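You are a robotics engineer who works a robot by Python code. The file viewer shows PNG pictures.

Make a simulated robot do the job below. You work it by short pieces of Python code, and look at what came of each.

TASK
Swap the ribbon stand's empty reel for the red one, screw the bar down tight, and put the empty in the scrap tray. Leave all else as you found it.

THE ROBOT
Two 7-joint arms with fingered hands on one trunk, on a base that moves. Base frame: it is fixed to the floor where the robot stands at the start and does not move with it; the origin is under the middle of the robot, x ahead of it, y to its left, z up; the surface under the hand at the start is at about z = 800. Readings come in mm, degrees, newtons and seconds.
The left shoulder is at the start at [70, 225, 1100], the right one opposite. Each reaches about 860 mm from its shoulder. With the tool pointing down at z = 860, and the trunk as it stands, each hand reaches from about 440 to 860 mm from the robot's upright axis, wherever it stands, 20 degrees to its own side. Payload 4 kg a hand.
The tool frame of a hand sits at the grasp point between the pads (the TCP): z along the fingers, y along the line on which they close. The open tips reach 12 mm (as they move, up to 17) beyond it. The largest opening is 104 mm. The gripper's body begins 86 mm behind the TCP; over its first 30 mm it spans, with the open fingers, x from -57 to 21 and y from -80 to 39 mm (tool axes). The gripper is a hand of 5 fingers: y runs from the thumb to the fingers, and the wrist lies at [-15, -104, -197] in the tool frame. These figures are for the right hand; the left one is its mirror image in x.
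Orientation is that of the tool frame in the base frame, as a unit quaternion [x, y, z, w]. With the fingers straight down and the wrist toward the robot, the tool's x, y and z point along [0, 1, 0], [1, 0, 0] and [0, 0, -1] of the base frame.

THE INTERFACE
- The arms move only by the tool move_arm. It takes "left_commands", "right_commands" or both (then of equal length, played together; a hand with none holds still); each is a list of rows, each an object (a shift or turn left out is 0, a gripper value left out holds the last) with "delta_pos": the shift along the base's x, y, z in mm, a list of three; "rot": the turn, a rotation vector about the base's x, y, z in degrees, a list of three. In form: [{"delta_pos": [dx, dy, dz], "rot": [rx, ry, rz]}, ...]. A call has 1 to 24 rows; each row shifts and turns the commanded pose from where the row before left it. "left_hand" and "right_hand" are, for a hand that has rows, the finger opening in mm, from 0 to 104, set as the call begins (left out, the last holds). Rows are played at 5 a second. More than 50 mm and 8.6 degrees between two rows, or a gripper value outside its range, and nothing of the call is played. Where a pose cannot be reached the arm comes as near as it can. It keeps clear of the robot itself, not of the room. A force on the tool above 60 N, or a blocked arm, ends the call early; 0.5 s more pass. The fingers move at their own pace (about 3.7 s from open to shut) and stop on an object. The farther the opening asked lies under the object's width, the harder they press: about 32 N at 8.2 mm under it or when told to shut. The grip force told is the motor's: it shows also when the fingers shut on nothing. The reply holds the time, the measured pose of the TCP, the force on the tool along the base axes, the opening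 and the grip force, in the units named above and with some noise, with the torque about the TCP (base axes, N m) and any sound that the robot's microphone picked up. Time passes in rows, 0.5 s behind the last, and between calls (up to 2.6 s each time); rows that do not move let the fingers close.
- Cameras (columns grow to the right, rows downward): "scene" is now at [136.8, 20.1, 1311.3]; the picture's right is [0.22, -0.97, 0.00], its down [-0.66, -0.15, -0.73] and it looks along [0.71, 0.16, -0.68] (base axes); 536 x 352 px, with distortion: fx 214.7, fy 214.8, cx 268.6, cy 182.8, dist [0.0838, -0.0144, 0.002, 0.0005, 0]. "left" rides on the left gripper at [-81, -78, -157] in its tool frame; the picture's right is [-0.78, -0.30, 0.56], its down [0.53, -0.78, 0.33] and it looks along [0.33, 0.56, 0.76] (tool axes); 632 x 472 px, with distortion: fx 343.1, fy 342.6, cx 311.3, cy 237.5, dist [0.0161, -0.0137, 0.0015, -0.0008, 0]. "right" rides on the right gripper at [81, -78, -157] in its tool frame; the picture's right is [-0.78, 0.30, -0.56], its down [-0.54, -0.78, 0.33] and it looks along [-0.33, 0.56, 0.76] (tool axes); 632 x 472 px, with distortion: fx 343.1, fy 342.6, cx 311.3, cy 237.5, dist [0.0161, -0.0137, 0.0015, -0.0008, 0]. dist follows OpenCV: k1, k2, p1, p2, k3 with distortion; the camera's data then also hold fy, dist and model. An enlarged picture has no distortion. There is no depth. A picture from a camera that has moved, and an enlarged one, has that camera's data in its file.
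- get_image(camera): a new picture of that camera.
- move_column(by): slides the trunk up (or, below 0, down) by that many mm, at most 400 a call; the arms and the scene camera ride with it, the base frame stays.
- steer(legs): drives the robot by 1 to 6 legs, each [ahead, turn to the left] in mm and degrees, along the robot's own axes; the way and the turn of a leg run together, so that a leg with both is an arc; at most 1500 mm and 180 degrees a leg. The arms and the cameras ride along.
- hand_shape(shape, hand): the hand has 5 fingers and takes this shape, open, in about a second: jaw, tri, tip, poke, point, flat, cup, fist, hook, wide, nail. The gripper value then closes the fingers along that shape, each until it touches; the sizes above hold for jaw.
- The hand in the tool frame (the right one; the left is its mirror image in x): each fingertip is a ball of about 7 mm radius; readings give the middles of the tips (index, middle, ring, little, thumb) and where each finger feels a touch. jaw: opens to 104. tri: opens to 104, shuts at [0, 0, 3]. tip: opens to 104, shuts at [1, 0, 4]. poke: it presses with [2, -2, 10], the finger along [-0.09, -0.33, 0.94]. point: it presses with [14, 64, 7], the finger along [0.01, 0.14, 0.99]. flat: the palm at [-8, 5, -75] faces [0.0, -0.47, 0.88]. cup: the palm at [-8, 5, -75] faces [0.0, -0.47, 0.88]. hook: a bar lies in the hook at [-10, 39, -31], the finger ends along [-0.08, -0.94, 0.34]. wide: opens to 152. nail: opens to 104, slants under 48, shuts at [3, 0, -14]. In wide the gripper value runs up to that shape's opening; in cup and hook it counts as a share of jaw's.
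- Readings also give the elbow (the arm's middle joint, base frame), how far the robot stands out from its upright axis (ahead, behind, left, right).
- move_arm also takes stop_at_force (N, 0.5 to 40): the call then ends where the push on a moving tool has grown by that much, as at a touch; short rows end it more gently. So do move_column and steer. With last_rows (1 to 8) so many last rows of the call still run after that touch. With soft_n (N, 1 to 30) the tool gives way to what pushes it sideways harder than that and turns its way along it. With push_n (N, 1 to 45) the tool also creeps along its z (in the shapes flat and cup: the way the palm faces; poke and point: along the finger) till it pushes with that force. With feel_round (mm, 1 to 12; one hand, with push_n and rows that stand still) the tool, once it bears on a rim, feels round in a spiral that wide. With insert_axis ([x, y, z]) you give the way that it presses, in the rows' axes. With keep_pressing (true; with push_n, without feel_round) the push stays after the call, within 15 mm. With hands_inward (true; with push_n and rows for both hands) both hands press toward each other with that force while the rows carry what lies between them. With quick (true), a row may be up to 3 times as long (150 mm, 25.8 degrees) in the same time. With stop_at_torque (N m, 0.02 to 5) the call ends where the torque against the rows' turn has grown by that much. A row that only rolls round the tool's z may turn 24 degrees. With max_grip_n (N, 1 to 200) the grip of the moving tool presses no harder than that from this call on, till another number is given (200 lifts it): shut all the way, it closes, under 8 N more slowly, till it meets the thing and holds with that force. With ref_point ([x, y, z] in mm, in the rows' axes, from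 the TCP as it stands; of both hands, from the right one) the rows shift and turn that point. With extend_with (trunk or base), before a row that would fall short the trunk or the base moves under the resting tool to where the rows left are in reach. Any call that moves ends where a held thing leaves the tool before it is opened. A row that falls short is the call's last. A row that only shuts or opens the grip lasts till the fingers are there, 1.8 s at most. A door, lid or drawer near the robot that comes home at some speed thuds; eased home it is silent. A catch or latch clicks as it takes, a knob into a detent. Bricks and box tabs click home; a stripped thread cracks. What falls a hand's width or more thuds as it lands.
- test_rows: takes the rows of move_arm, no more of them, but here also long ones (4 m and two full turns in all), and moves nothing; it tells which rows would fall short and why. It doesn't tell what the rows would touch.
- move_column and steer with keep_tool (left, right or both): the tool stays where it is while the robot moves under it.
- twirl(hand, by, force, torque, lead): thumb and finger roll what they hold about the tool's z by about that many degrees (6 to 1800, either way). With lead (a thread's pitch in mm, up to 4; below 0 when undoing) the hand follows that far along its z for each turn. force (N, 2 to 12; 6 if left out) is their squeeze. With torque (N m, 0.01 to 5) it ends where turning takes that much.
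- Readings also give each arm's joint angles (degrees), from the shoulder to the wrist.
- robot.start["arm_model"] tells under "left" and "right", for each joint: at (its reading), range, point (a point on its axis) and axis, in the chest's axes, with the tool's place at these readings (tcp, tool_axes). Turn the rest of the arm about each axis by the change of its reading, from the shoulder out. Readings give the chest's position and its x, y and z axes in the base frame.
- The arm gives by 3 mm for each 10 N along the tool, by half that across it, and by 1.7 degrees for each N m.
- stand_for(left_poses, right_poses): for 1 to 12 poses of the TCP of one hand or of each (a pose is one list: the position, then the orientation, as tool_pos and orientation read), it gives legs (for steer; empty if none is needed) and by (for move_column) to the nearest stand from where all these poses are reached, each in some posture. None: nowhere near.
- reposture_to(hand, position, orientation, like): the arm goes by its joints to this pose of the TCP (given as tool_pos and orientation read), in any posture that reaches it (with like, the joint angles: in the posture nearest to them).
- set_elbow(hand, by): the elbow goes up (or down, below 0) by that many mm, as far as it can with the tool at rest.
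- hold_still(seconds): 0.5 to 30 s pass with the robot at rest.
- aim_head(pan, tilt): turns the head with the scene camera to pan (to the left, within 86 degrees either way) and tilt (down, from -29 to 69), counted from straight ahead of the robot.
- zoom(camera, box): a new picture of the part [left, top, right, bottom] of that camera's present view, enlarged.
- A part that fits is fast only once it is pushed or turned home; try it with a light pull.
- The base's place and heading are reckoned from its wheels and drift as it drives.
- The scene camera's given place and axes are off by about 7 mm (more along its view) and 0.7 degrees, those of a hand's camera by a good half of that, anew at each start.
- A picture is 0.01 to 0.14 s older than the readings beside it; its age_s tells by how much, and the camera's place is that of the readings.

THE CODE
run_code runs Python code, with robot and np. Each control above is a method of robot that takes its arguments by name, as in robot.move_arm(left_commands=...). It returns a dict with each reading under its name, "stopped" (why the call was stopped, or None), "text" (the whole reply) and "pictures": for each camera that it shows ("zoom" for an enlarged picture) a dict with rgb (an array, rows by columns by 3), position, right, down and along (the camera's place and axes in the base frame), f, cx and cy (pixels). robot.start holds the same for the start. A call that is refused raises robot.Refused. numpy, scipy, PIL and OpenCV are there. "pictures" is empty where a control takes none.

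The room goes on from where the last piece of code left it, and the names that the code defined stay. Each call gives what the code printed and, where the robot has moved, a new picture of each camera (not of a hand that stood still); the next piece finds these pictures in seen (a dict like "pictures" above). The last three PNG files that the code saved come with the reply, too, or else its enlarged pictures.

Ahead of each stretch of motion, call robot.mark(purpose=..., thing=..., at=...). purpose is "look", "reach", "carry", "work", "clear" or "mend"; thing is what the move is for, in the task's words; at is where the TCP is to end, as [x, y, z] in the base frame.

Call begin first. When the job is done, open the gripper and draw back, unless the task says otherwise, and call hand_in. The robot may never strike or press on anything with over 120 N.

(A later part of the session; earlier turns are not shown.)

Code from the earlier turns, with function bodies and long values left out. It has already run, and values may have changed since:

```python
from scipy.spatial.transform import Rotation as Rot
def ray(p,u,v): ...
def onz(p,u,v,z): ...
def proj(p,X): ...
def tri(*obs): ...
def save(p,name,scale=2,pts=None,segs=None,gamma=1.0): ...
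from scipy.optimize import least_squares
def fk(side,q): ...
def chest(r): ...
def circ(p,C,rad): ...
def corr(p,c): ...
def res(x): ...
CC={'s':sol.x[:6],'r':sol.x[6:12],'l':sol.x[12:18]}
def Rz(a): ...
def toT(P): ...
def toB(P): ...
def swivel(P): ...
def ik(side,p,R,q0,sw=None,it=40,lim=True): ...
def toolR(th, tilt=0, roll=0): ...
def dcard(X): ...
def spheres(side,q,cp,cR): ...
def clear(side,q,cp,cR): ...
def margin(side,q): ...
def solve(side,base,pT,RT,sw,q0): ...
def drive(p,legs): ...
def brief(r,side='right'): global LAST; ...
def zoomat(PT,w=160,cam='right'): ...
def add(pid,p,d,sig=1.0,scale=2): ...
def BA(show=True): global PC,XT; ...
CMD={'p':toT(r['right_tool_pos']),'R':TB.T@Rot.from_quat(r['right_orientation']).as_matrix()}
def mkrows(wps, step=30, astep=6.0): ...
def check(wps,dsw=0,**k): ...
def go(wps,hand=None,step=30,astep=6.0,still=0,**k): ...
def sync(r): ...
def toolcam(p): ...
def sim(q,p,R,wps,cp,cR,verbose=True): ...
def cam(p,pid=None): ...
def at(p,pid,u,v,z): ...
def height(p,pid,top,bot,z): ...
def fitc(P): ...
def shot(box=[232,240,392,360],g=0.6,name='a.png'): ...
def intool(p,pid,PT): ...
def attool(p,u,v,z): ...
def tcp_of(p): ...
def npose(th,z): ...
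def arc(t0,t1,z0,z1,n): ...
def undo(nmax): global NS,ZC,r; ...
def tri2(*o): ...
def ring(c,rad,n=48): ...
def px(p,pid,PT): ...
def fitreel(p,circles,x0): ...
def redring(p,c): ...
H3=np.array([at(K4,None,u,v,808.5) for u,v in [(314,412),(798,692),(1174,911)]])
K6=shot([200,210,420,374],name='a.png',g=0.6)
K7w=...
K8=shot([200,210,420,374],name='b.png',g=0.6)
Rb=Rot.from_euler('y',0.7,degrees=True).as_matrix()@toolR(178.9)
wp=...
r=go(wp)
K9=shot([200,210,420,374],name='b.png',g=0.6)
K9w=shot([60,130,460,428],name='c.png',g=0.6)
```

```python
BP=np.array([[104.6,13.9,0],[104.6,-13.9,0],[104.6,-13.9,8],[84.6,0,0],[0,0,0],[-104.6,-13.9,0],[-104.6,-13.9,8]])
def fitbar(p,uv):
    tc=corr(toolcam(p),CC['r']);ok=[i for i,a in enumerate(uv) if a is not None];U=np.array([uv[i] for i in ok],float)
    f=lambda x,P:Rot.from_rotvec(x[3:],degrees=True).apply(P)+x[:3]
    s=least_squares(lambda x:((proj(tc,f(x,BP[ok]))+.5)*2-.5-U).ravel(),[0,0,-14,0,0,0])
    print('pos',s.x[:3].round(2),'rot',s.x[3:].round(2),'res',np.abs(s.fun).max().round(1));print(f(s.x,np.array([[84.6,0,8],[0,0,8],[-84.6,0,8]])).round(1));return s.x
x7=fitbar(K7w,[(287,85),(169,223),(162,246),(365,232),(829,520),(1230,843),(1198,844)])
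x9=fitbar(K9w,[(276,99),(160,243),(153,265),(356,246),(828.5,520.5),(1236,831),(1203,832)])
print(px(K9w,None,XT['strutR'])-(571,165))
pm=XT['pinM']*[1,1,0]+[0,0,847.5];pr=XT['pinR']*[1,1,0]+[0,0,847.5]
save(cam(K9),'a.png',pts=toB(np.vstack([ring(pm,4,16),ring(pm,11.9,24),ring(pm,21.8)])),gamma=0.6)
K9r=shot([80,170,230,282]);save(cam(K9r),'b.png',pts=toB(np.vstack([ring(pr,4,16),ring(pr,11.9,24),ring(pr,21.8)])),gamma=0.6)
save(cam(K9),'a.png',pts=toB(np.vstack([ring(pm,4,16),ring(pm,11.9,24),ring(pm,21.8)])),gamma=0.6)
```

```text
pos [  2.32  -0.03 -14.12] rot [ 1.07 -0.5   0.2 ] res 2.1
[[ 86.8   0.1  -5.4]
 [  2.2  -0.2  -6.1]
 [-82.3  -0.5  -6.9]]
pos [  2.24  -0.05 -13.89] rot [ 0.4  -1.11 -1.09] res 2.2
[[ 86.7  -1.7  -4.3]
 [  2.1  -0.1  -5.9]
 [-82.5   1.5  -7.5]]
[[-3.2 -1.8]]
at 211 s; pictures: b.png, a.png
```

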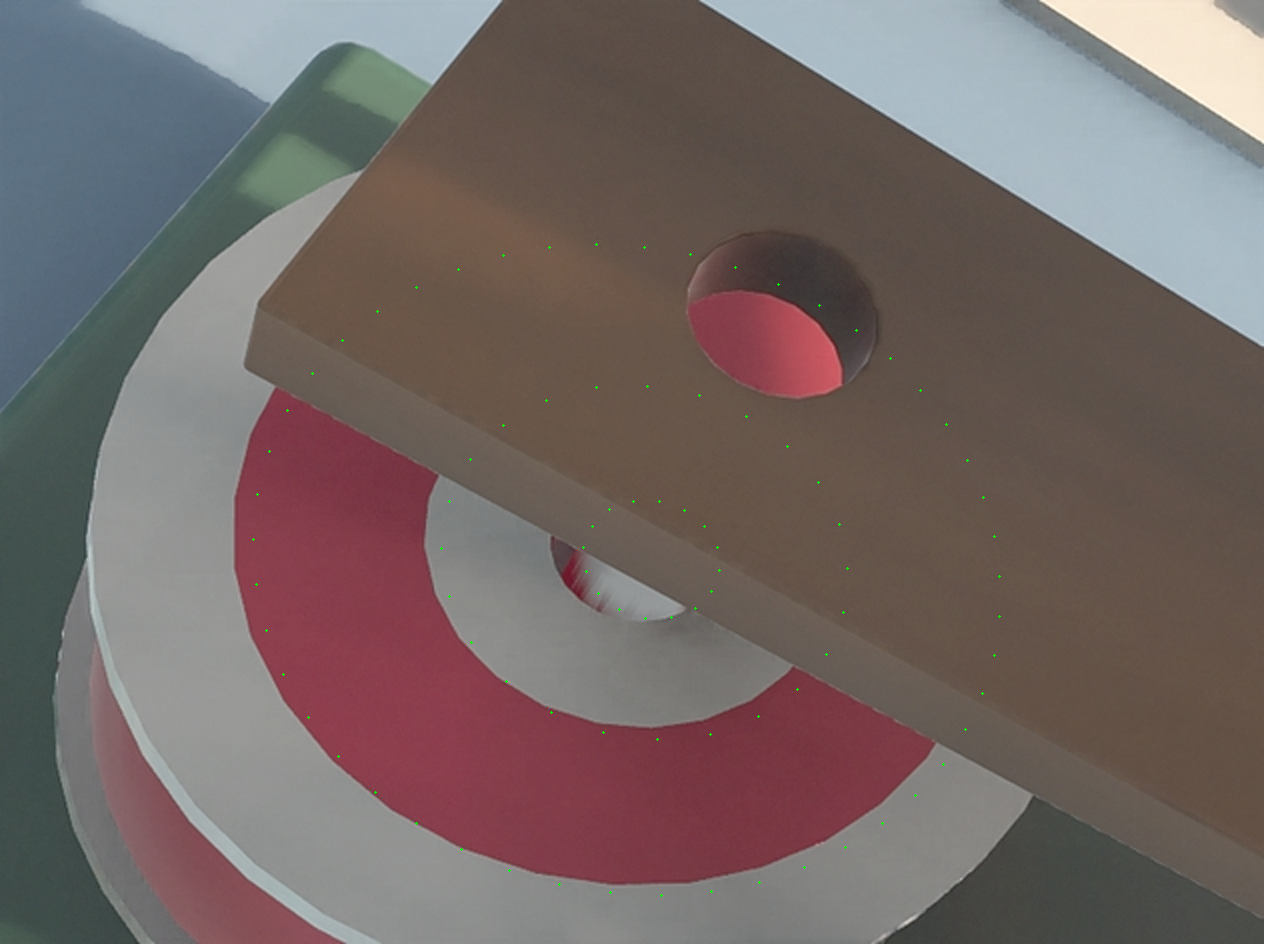

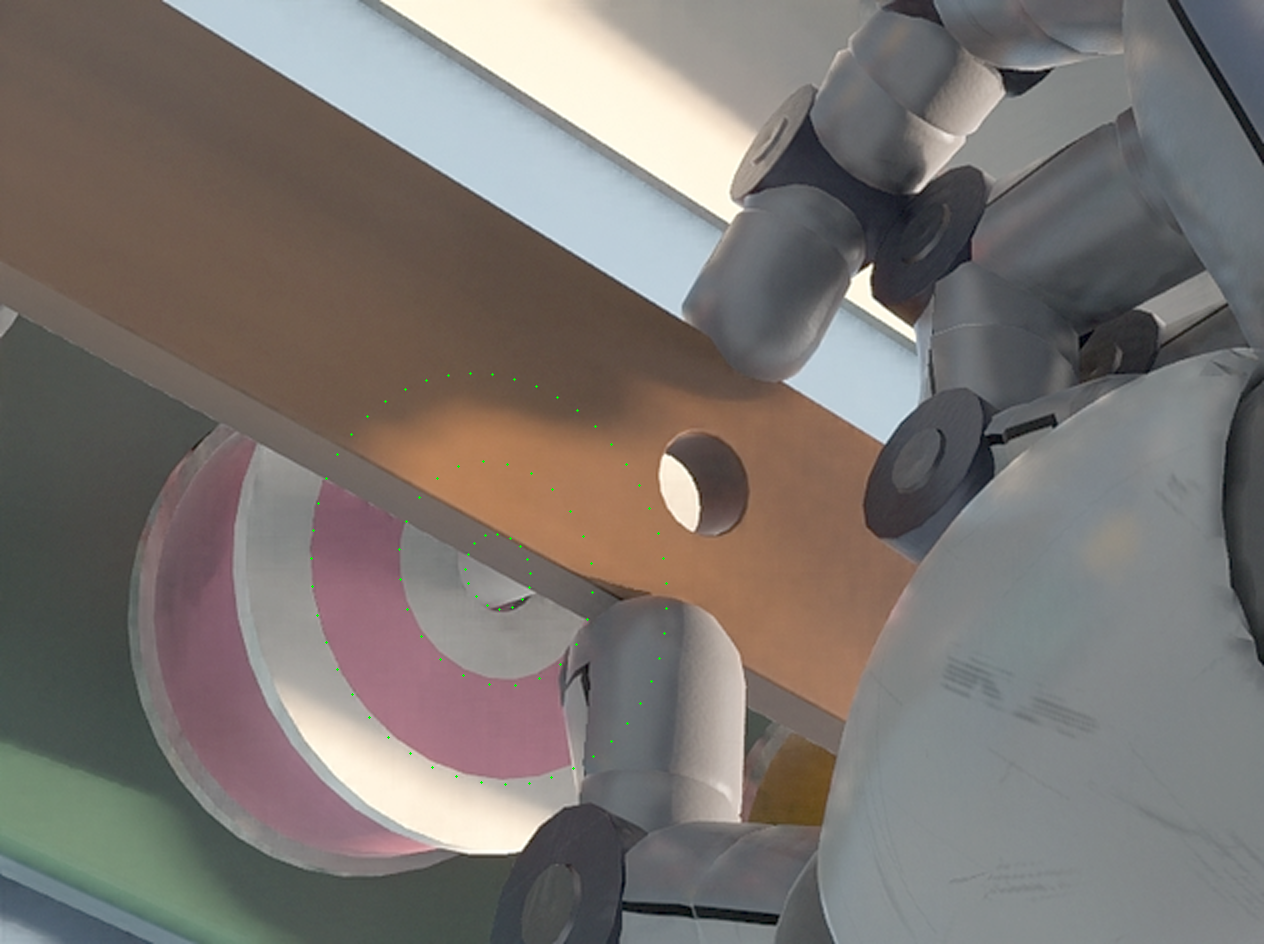

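```python
Rb2=Rot.from_euler('x',-0.7,degrees=True).as_matrix()@Rz(-0.75)@Rb
p=CMD['p']+[0.7,0,0]
r=go([([p[0],p[1],870],Rb2,2),([p[0],p[1],861],None,1.8)],stop_at_force=2);print(r['right_fingertips'])
K10=shot([200,210,420,374],name='b.png',g=0.6);print(tcp_of(K10),[intool(K10,None,XT[n]) for n in ('pinR','pinM','pinL')])
K10w=shot([60,130,460,428],name='c.png',g=0.6)
```

```text
t 213.3 stop stopped in row 7 (right hand): the force on the tool changed by as much as was asked; the commanded pose now lies on the row's line, as far along as the tool got | T [799.  139.8 864.8] th 178.3 z [-0.019 -0.011 -1.   ] | F [-0.3 -0.3  0.6] M [ 0.02 -0.01 -0.01] w 23.2 g 5.1
   q [ 44.7  52.4 -59.5  52.2 -81.4  97.6  40.7] sw 94 clr (27, 'wrist-back') chest [ 180.5  140.1 1325. ]
   cmd [799.  139.8 864.8] {'right_touch': [[0.9, 13.1, -12.2], None, None, None, [1.0, -14.7, -13.9]], "right joints allow a turn about the tool's z of": [100.0, -230.0], 'stopped in row 7 (right hand)': "the force on the tool changed by as much as was asked; the commanded pose now lies on the row's line, as far along as the tool got"}
[[2.6, 17.8, -13.5], [-9.3, -3.4, -57.1], [-25.0, -5.1, -64.5], [-37.3, -6.0, -69.5], [2.0, -20.3, -14.9]]
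(array([799.2, 139.6, 864.8]), array([-0.019, -0.012, -1.   ])) [array([84.9, -1.3,  3.7]), array([ 0.4,  0.1, -7.8]), array([-84.3,   1. ,   1.5])]
at 213 s; pictures: scene, right, b.png, c.png
```

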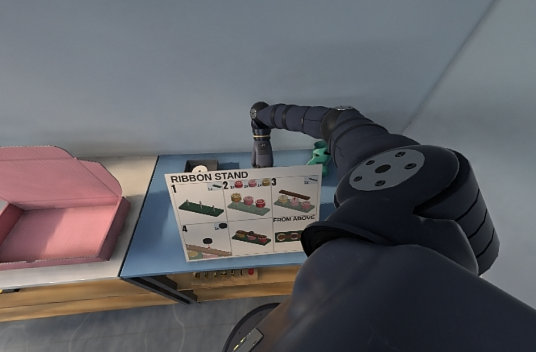

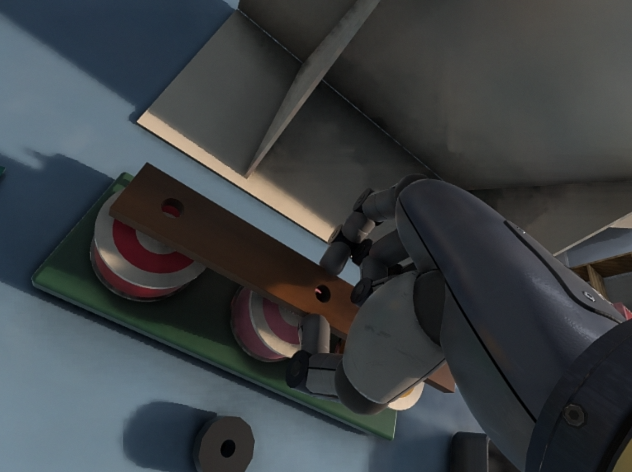

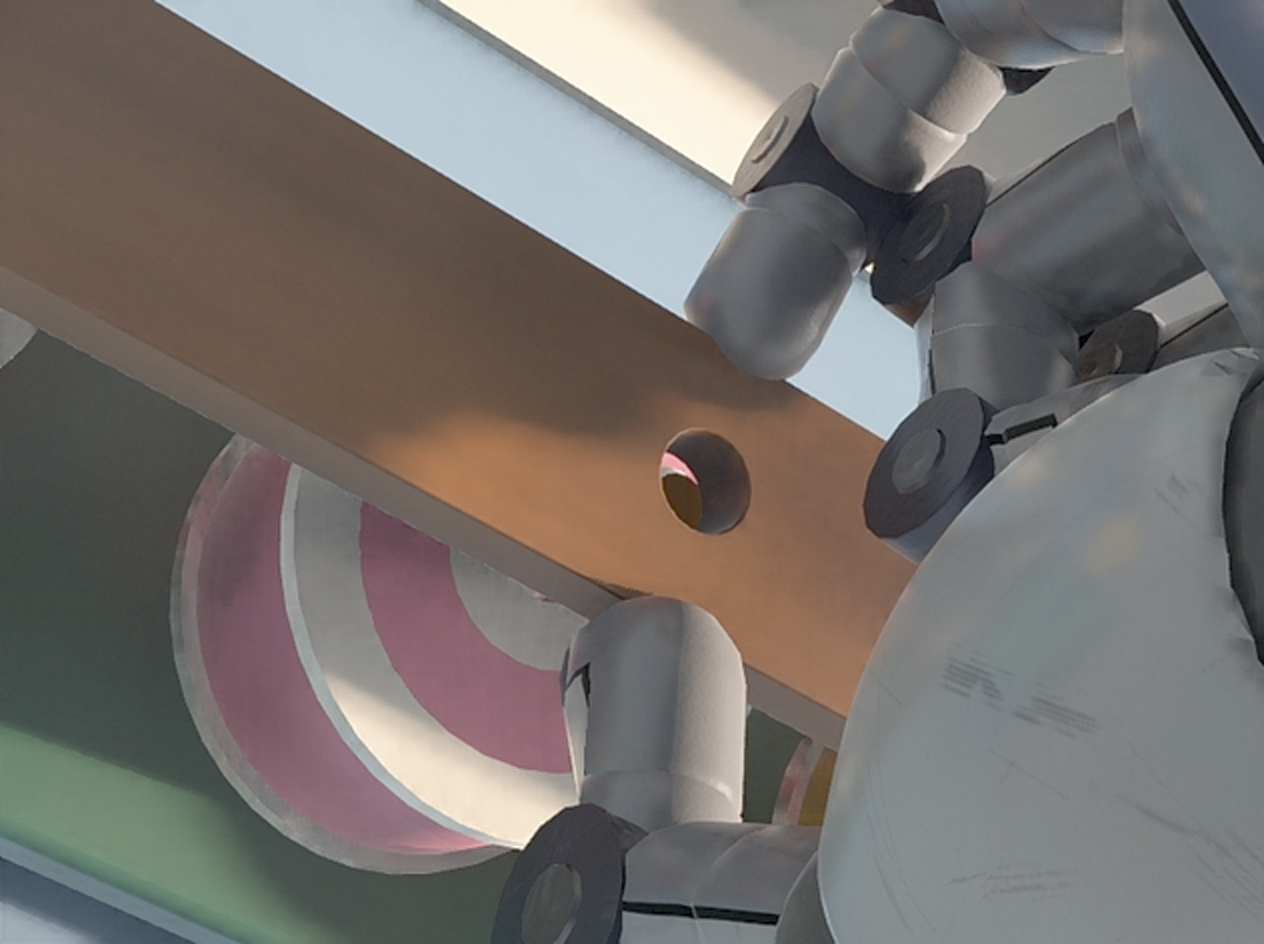

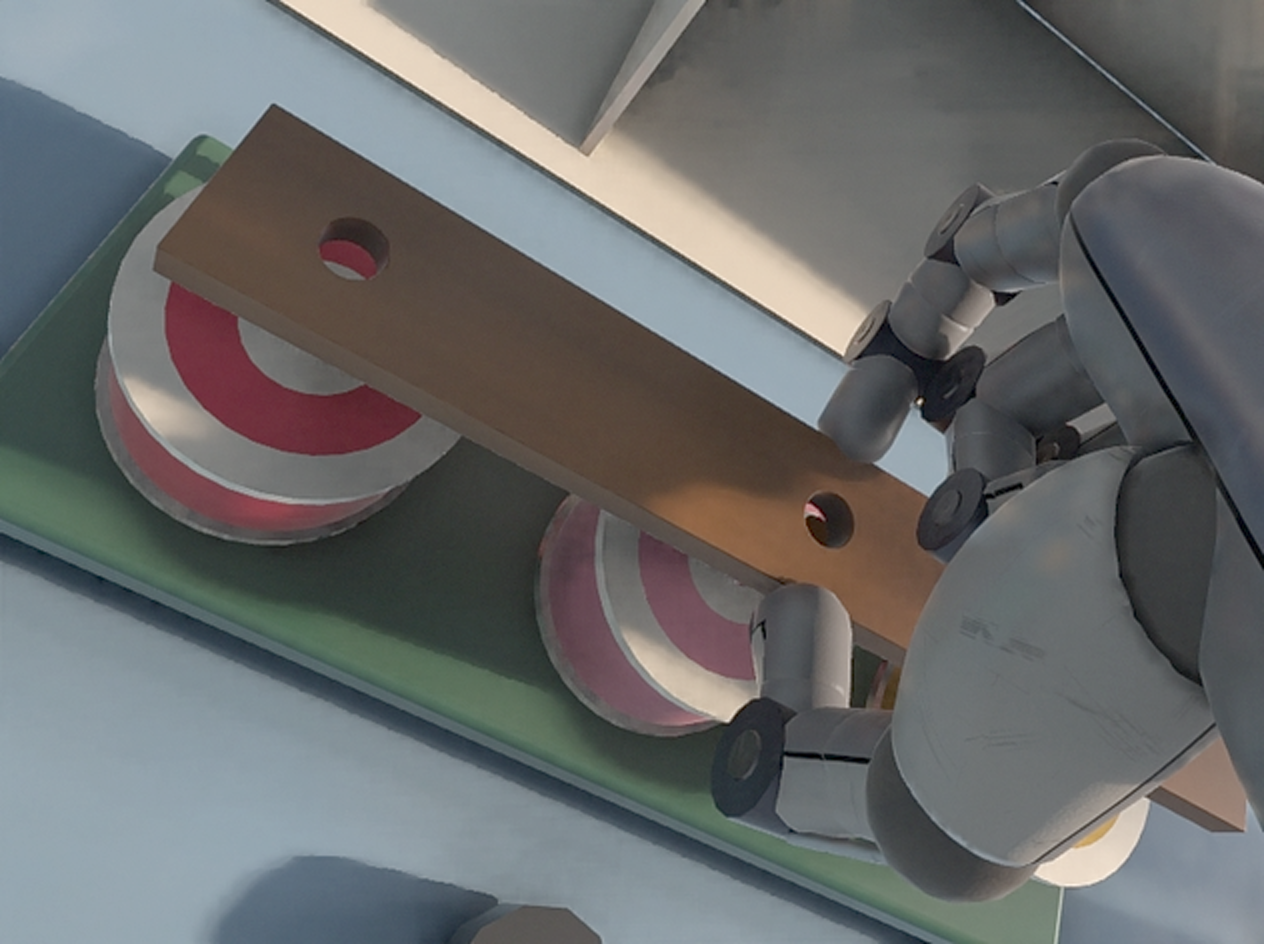

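```python
x10=fitbar(K10w,[(274,103),(159,247),(153,270),(354,249),(830,519.5),(1245,830),(1211,831)])
p=CMD['p']+[0,1.3,0];Rb3=Rz(-0.2)@CMD['R']
r=go([([p[0],p[1],864.5],Rb3,2),([p[0],p[1],857],None,1.5),([p[0],p[1],840],None,1.7)],stop_at_force=2.5);print(r['right_fingertips'])
K11=shot([200,210,420,374],name='b.png',g=0.6);print(tcp_of(K11),[intool(K11,None,XT[n]) for n in ('pinR','pinM','pinL')])
K11w=shot([60,130,460,428],name='c.png',g=0.6)
```

```text
pos [  2.26  -0.   -14.31] rot [ 0.26 -1.94 -1.18] res 2.1
[[ 86.5  -1.8  -3.5]
 [  2.   -0.   -6.3]
 [-82.5   1.7  -9.2]]
t 217.3 stop stopped in row 16 (right hand): the force on the tool changed by as much as was asked; the commanded pose now lies on the row's line, as far along as the tool got | T [799.6 142.5 842. ] th 178.3 z [-0.019 -0.011 -1.   ] | F [ 1.2 -1.1  1. ] M [-0.01 -0.06 -0.02] w 23.3 g 5.2
   q [ 44.6  49.1 -60.3  46.6 -82.6  96.1  37.7] sw 94 clr (27, 'wrist-back') chest [ 180.5  140.1 1325.1]
   cmd [799.6 142.5 842. ] {'right_touch': [[1.2, 13.0, -12.7], None, None, None, [1.0, -15.7, -12.0]], "right joints allow a turn about the tool's z of": [100.0, -190.0], 'stopped in row 16 (right hand)': "the force on the tool changed by as much as was asked; the commanded pose now lies on the row's line, as far along as the tool got"}
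[[2.6, 17.8, -13.5], [-9.3, -3.4, -57.1], [-25.0, -5.1, -64.5], [-37.3, -6.0, -69.5], [2.0, -20.3, -14.9]]
(array([798. , 142.2, 842.2]), array([-0.02 , -0.012, -1.   ])) [array([ 87.8,  -2.1, -18.8]), array([  3.3,  -0.7, -30.3]), array([-81.4,   0.2, -21. ])]
at 217 s; pictures: scene, right, b.png, c.png
```

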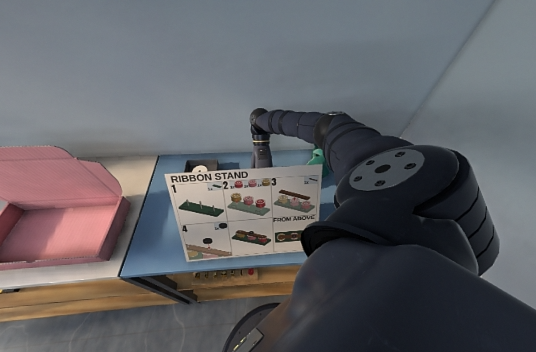

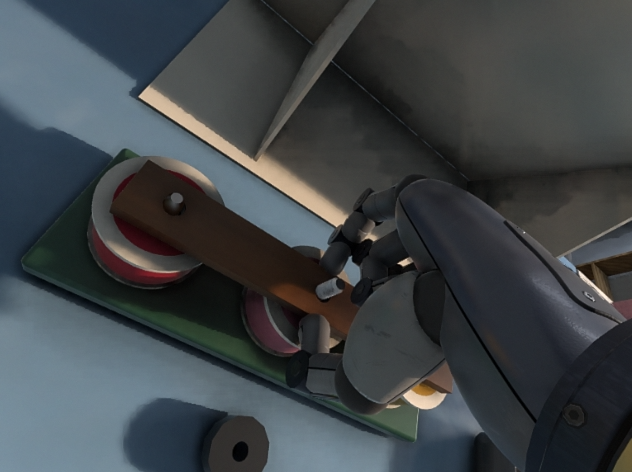

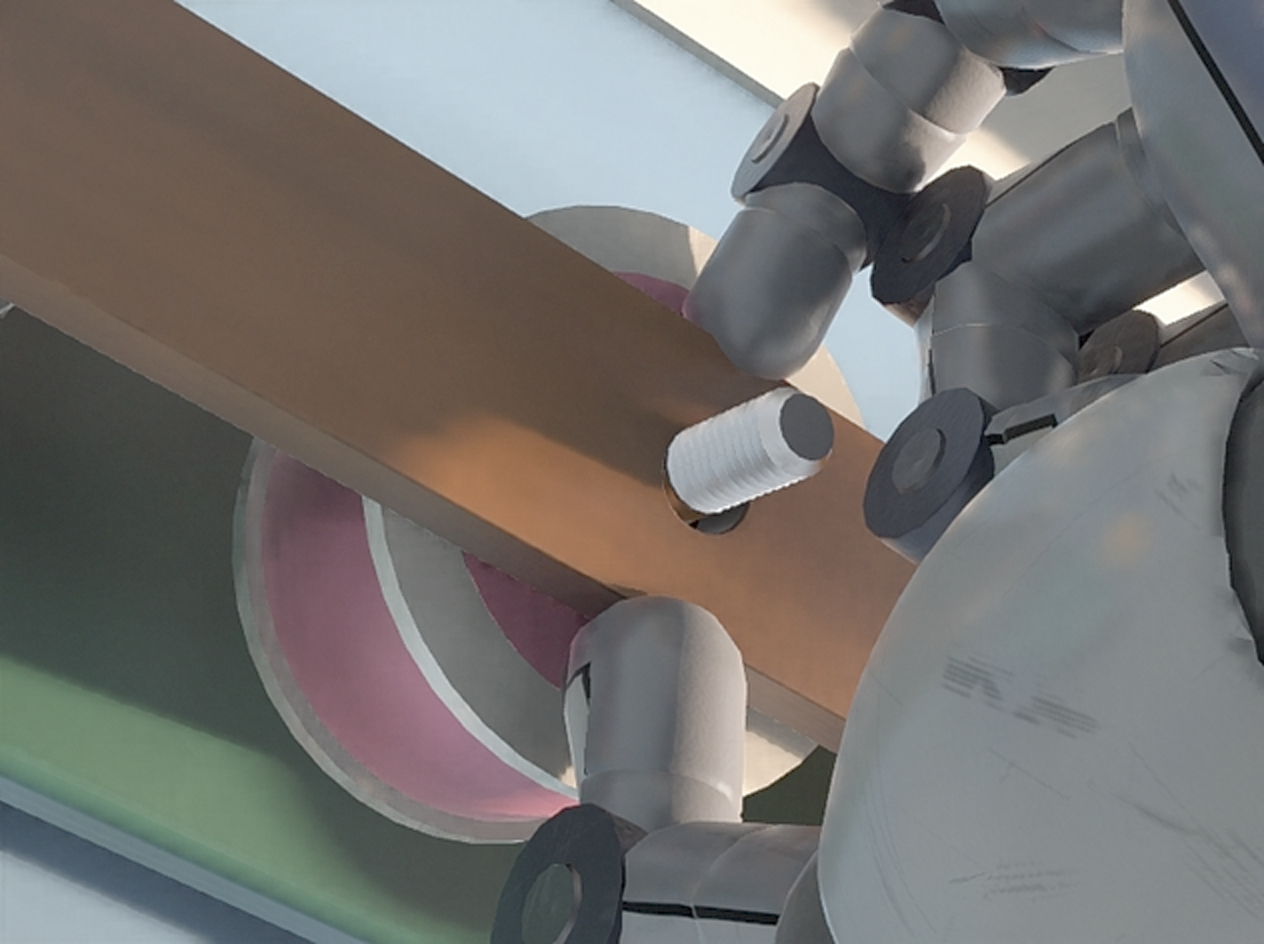

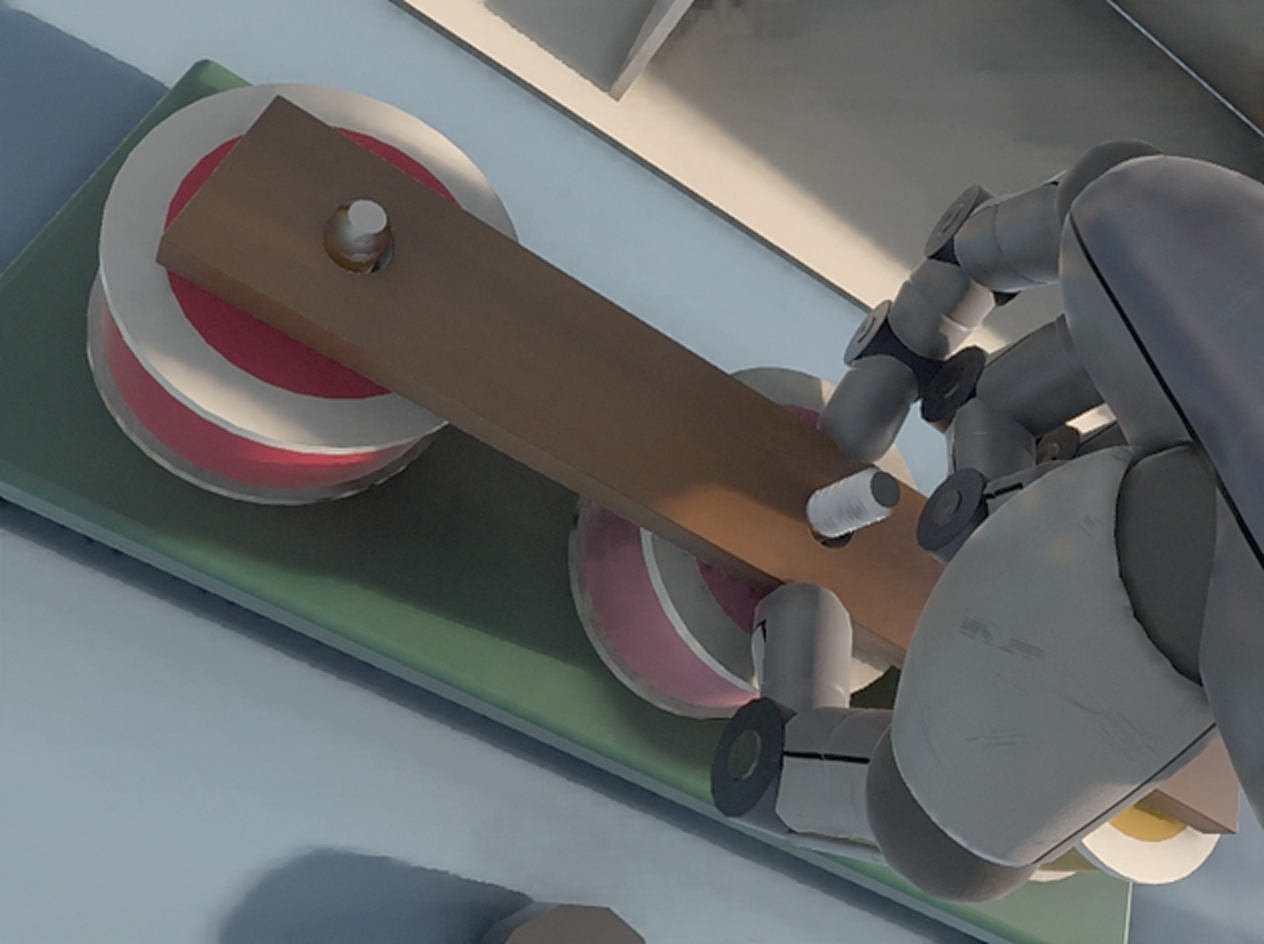

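```python
robot.mark(purpose="clear",thing="bar on the stand",at=toB([800,141,895]).tolist())
r=go([(CMD['p']+[0,-0.5,0.3],None)],hand=38,still=2)
r=go([(CMD['p']+[0,0,12],None,6),([800,141,895],toolR(185),15)])
r=robot.hand_shape(shape='tip',hand='right')
M0=shot([60,150,460,449],name='a.png',g=0.7)
wp=[([803,141,900],toolR(250),25),([835,141,900],toolR(275),14),([874,140,885],toolR(283.2),15),([876,140,850],None,12)]
check(wp,astep=8.5)
robot.mark(purpose="reach",thing="nut on the table",at=toB([876,140,814]).tolist())
r=go(wp,hand=44,astep=8.5);print(r['right_fingertips'])
M1=shot([190,250,350,370],name='b.png');print(tcp_of(M1),intool(M1,None,XT['nutP']),px(M1,None,XT['nutP']))
```

```text
t 218.9 stop None | T [801.  141.5 841.9] th 178.3 z [-0.019 -0.011 -1.   ] | F [-0.1 -0.9  0. ] M [-0.02  0.02  0.05] w 37.7 g 0.1
   q [ 44.5  49.2 -60.3  46.8 -82.5  96.1  37.7] sw 94 clr (27, 'wrist-back') chest [ 180.6  140.2 1325.1]
   cmd [799.6 142.  842.3] {'left_mean force': [0.23, -0.34, -0.25], 'right_mean force': [-0.34, 0.77, 0.31], "right joints allow a turn about the tool's z of": [100.0, -190.0]}
t 220.5 stop None | T [800.1 140.5 893.9] th 184.6 z [ 0.004 -0.005 -1.   ] | F [-0.   0.9  0.1] M [ 0.02 -0.02  0.  ] w 37.7 g 0.0
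   q [ 46.5  55.6 -60.1  59.7 -82.7 100.3  40.4] sw 95 clr (33, 'wrist-back') chest [ 180.7  140.2 1325.1]
   cmd [800. 141. 895.] {"right joints allow a turn about the tool's z of": [110.0, -230.0]}
fixed 17 rows; worst (22, 'cam-back', [876.0, 140.0, 850.0]) err 0.0 q [  47.   48.  -67.   64. -135.   96.  -39.] sw 95
minnorm 17 rows; worst (22, 'cam-back', [876.0, 140.0, 850.0]) err 0.2 q [  55.   50.  -83.   64. -125.   92.  -35.] sw 83
every row is in reach
right fingertips at the last pose, as now bent (base frame): [[815.0, 365.0, 847.0], [775.0, 413.0, 897.0], [760.0, 407.0, 905.0], [749.0, 402.0, 911.0], [754.0, 465.0, 847.0]]
t 226.4 stop None | T [874.5 139.4 848.3] th 282.9 z [-0.002  0.    -1.   ] | F [ 0.5 -1.   0. ] M [-0.01  0.03  0.  ] w 44.9 g 0.1
   q [  54.9   49.7  -83.5   64.3 -125.1   91.7  -34.9] sw 83 clr (23, 'cam-back') chest [ 180.8  140.3 1325.1]
   cmd [876. 140. 850.] {"right joints allow a turn about the tool's z of": [50.0, -120.0]}
[[0.3, 29.5, 3.7], [-9.2, -5.1, -47.3], [-24.6, -6.9, -54.9], [-35.7, -7.5, -62.3], [0.2, -29.5, 3.4]]
(array([875.5, 139.6, 848.9]), array([-0.   , -0.002, -1.   ])) [ 1.2 -2.1 34.1] [[698.8 495.9]]
at 226 s; pictures: scene, right, a.png, b.png
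```

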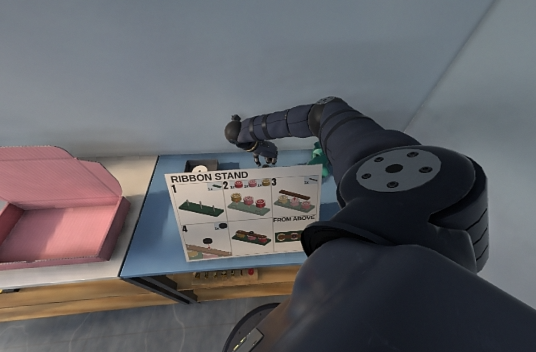

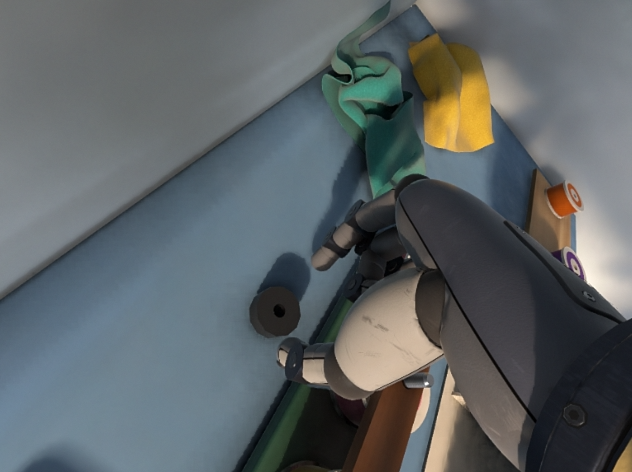

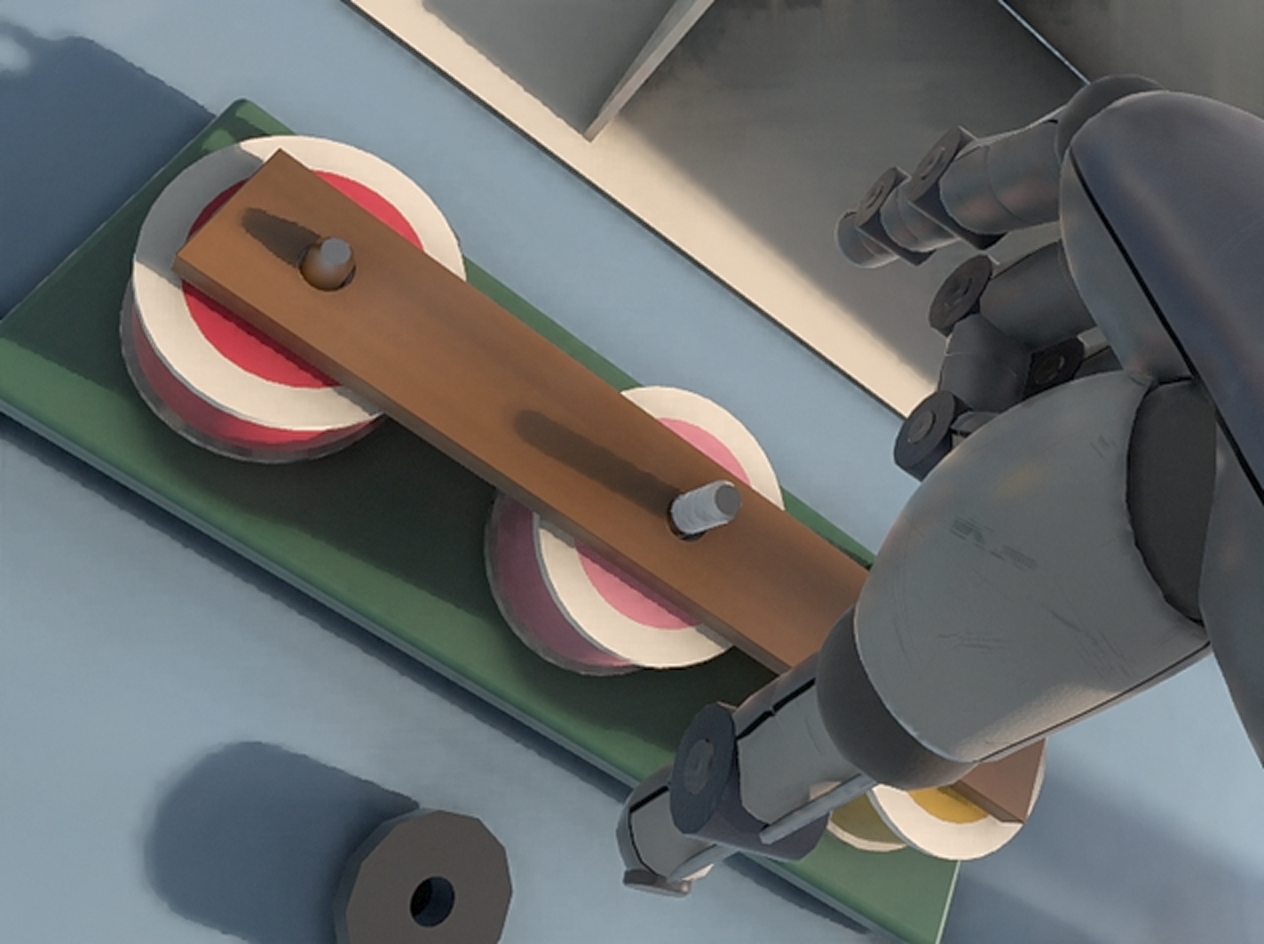

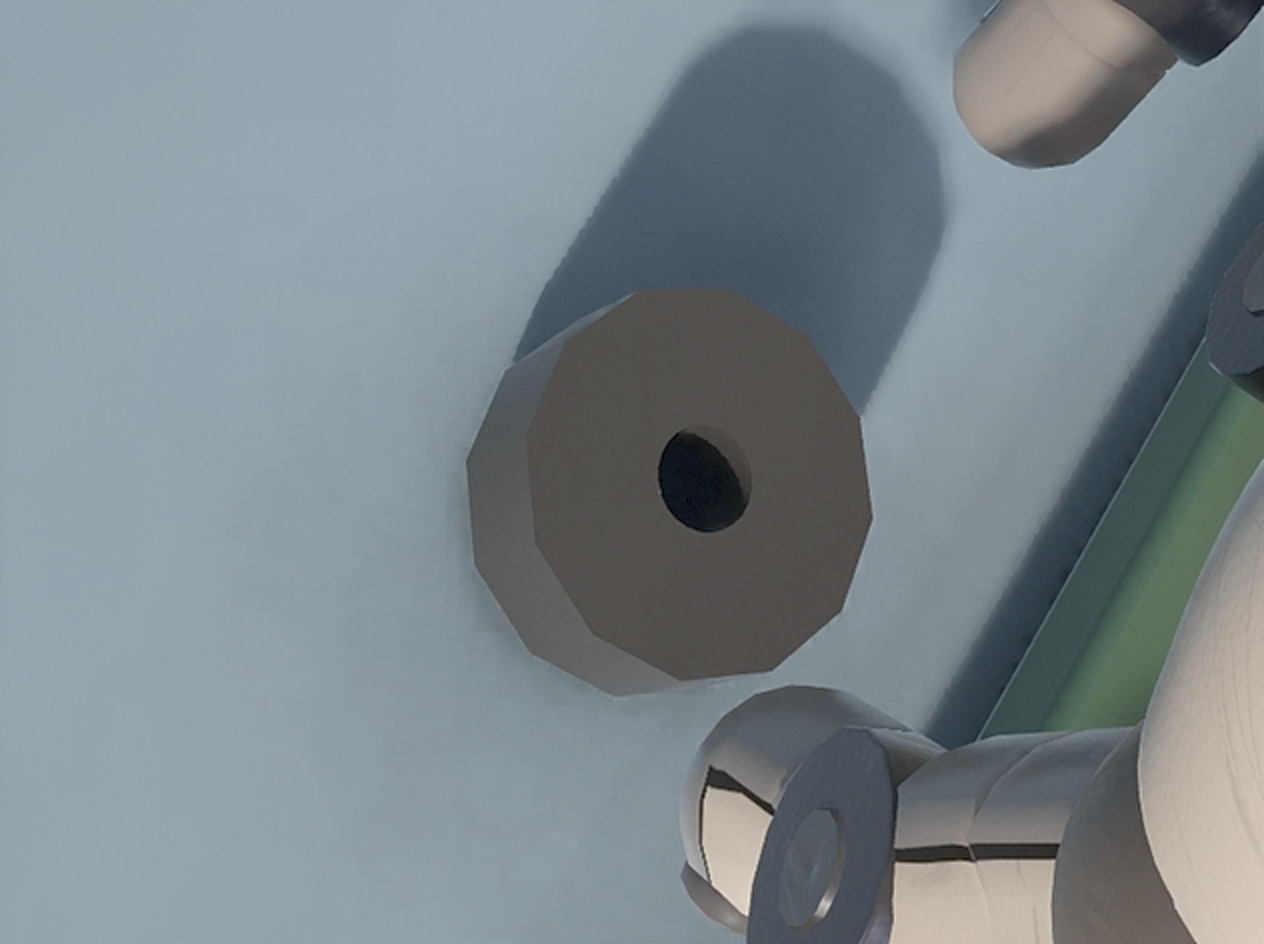

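```python
e=attool(M1,705,478,34.1);print(e)
d=CMD['R']@np.array([e[0]-0.3,e[1]+1.2,0]);p=CMD['p']+d
r=go([([p[0],p[1],826],None,8),([p[0],p[1],815.3],None,4)],stop_at_force=4)
M2=shot(name='b.png');print(tcp_of(M2),intool(M2,None,XT['nutP']),px(M2,None,XT['nutP']))
```

```text
[ 1.24567942 -0.55496646 34.1       ]
t 228.4 stop None | T [878.2 139.7 813.4] th 282.9 z [-0.002  0.    -1.   ] | F [-0.1 -0.3  0. ] M [-0.01  0.01  0.  ] w 44.9 g 0.1
   q [  52.7   45.6  -84.1   56.6 -125.7   87.1  -36.3] sw 82 clr (20, 'cam-back') chest [ 180.6  140.2 1325.1]
   cmd [877.1 139.6 815.3] {"right joints allow a turn about the tool's z of": [40.0, -200.0]}
(array([876.9, 139.3, 813.5]), array([ 0.   , -0.002, -1.   ])) [-0.1 -2.6 -1.3] [[623.  504.9]]
at 228 s; pictures: scene, right, b.png
```

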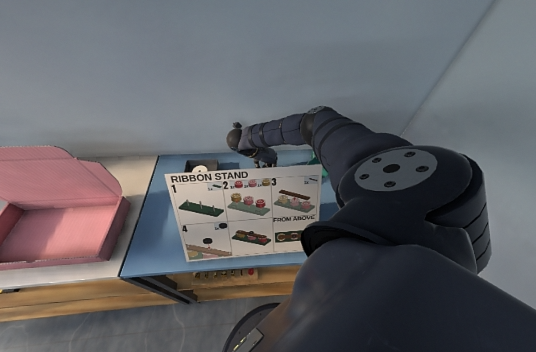

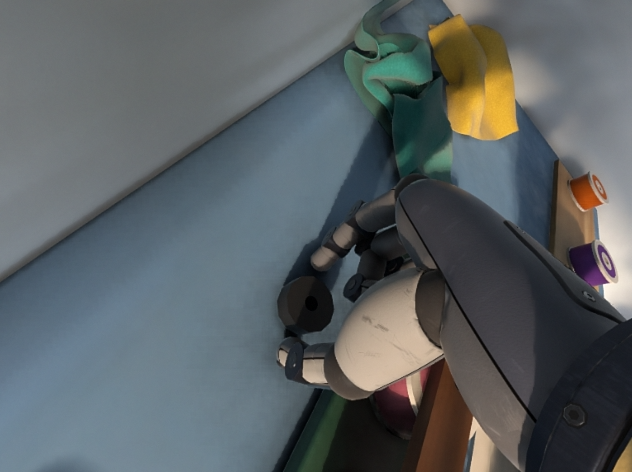

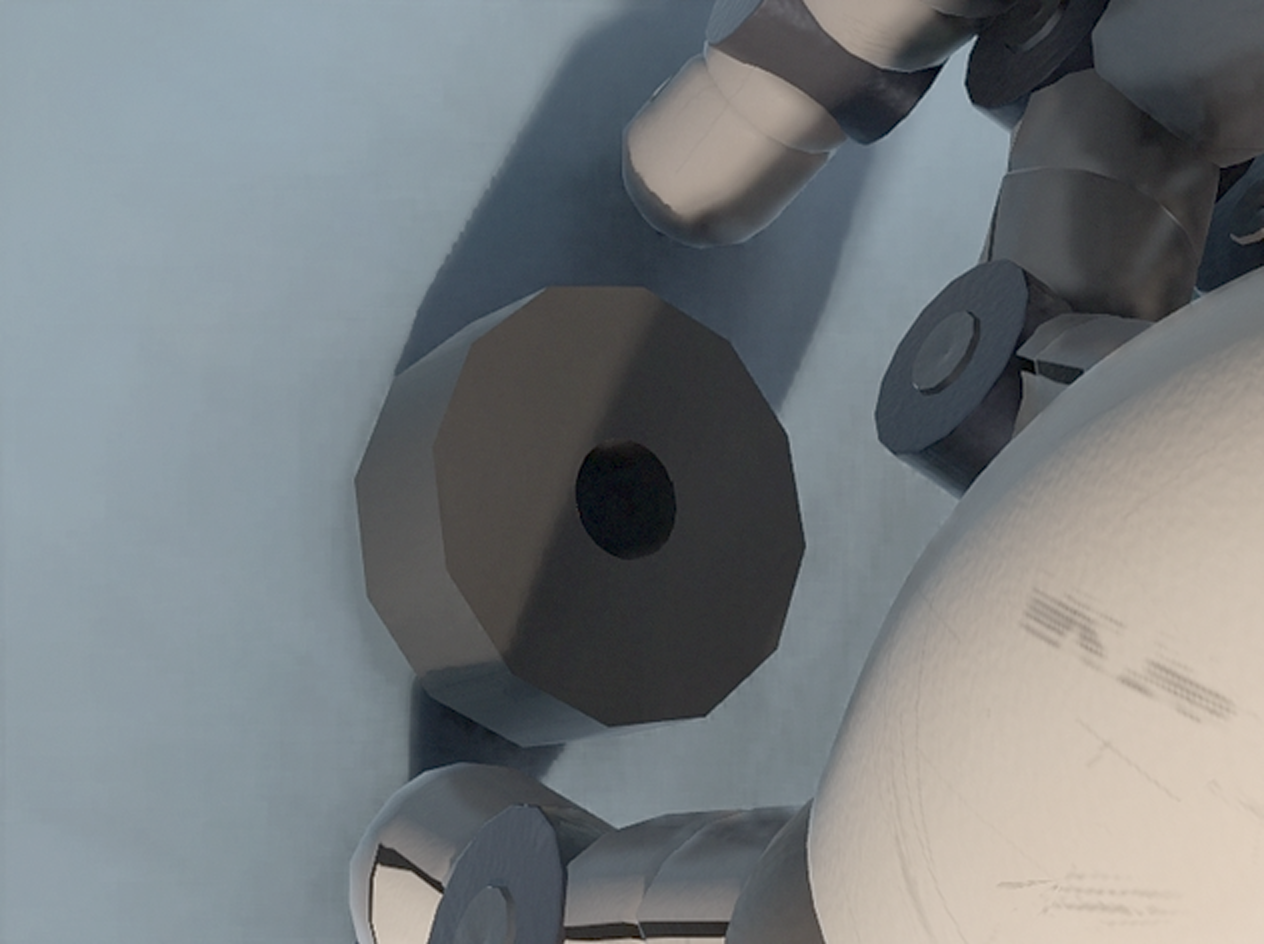

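```python
r=go([(CMD['p']+CMD['R']@np.array([-0.3,-0.9,0]),None)],hand=0,max_grip_n=8,still=4);print(r['right_fingertips'])
M3=shot(name='a.png');print(tcp_of(M3))
if sum(t is not None for t in r.get('right_touch',[]))>=2:
    robot.mark(purpose="carry",thing="nut onto the stud",at=toB([799.5,137,875]).tolist())
    p=CMD['p']
    wp=[(p+[0,0,14],None,7),([874,139.5,878],None,17),([840,138.5,900],toolR(284.5),17),([799.5,137.2,896],None,12)]
    r=go(wp);print(r['right_fingertips'])
    M4=shot(name='b.png');print(tcp_of(M4),intool(M4,None,XT['pinM']))
    M4w=shot([130,260,412,471]);pmb=XT['pinM']*[1,1,0]+[0,0,855.6]
    save(cam(M4w),'c.png',pts=toB(np.vstack([ring(pmb,4,16),ring(XT['pinL'],2.5,12),XT['pinL']])),gamma=0.6);save(M3,'a.png',gamma=0.6)
```

```text
t 230.5 stop None | T [878.2 139.7 813.4] th 282.9 z [-0.002  0.    -1.   ] | F [-0.  -0.1  0.4] M [ 0.03  0.01 -0.02] w 27.8 g 7.5
   q [  52.7   45.6  -84.1   56.6 -125.7   87.1  -36.2] sw 82 clr (20, 'cam-back') chest [ 180.6  140.2 1325.1]
   cmd [876.6 140.4 815.3] {'left_mean force': [0.03, 0.23, -0.13], 'right_mean force': [-0.04, 0.15, -0.05], 'right_touch': [[-0.1, 14.7, 3.9], None, None, None, [1.3, -14.3, 3.0]], "right joints allow a turn about the tool's z of": [40.0, -200.0]}
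[[0.9, 20.3, 3.9], [-8.7, -3.9, -55.6], [-25.3, -6.3, -64.2], [-35.7, -6.9, -69.3], [0.2, -20.2, 3.0]]
(array([876.9, 139.2, 813.6]), array([ 0.   , -0.002, -1.   ]))
t 233.4 stop None | T [799.8 136.6 894. ] th 284.1 z [-0.    -0.002 -1.   ] | F [-0.2  0.2  0.3] M [-0.03 -0.02  0.02] w 26.8 g 8.6
   q [  54.6   59.1  -83.    90.8 -123.4  101.4  -21.9] sw 85 clr (40, 'wrist-card') chest [ 180.6  140.2 1325.1]
   cmd [799.5 137.2 896. ] {'right_touch': [[0.6, 15.1, 4.2], None, None, None, [1.5, -14.8, 2.6]], "right joints allow a turn about the tool's z of": [210.0, -130.0]}
[[0.9, 20.3, 3.9], [-9.7, -2.6, -58.5], [-24.8, -5.0, -65.9], [-37.2, -4.9, -71.5], [-0.6, -20.0, 3.5]]
(array([798.7, 135.9, 895. ]), array([ 0.001,  0.   , -1.   ])) [ 1.3 -3.1 22.4]
at 233 s; pictures: scene, right, b.png, c.png, a.png
```

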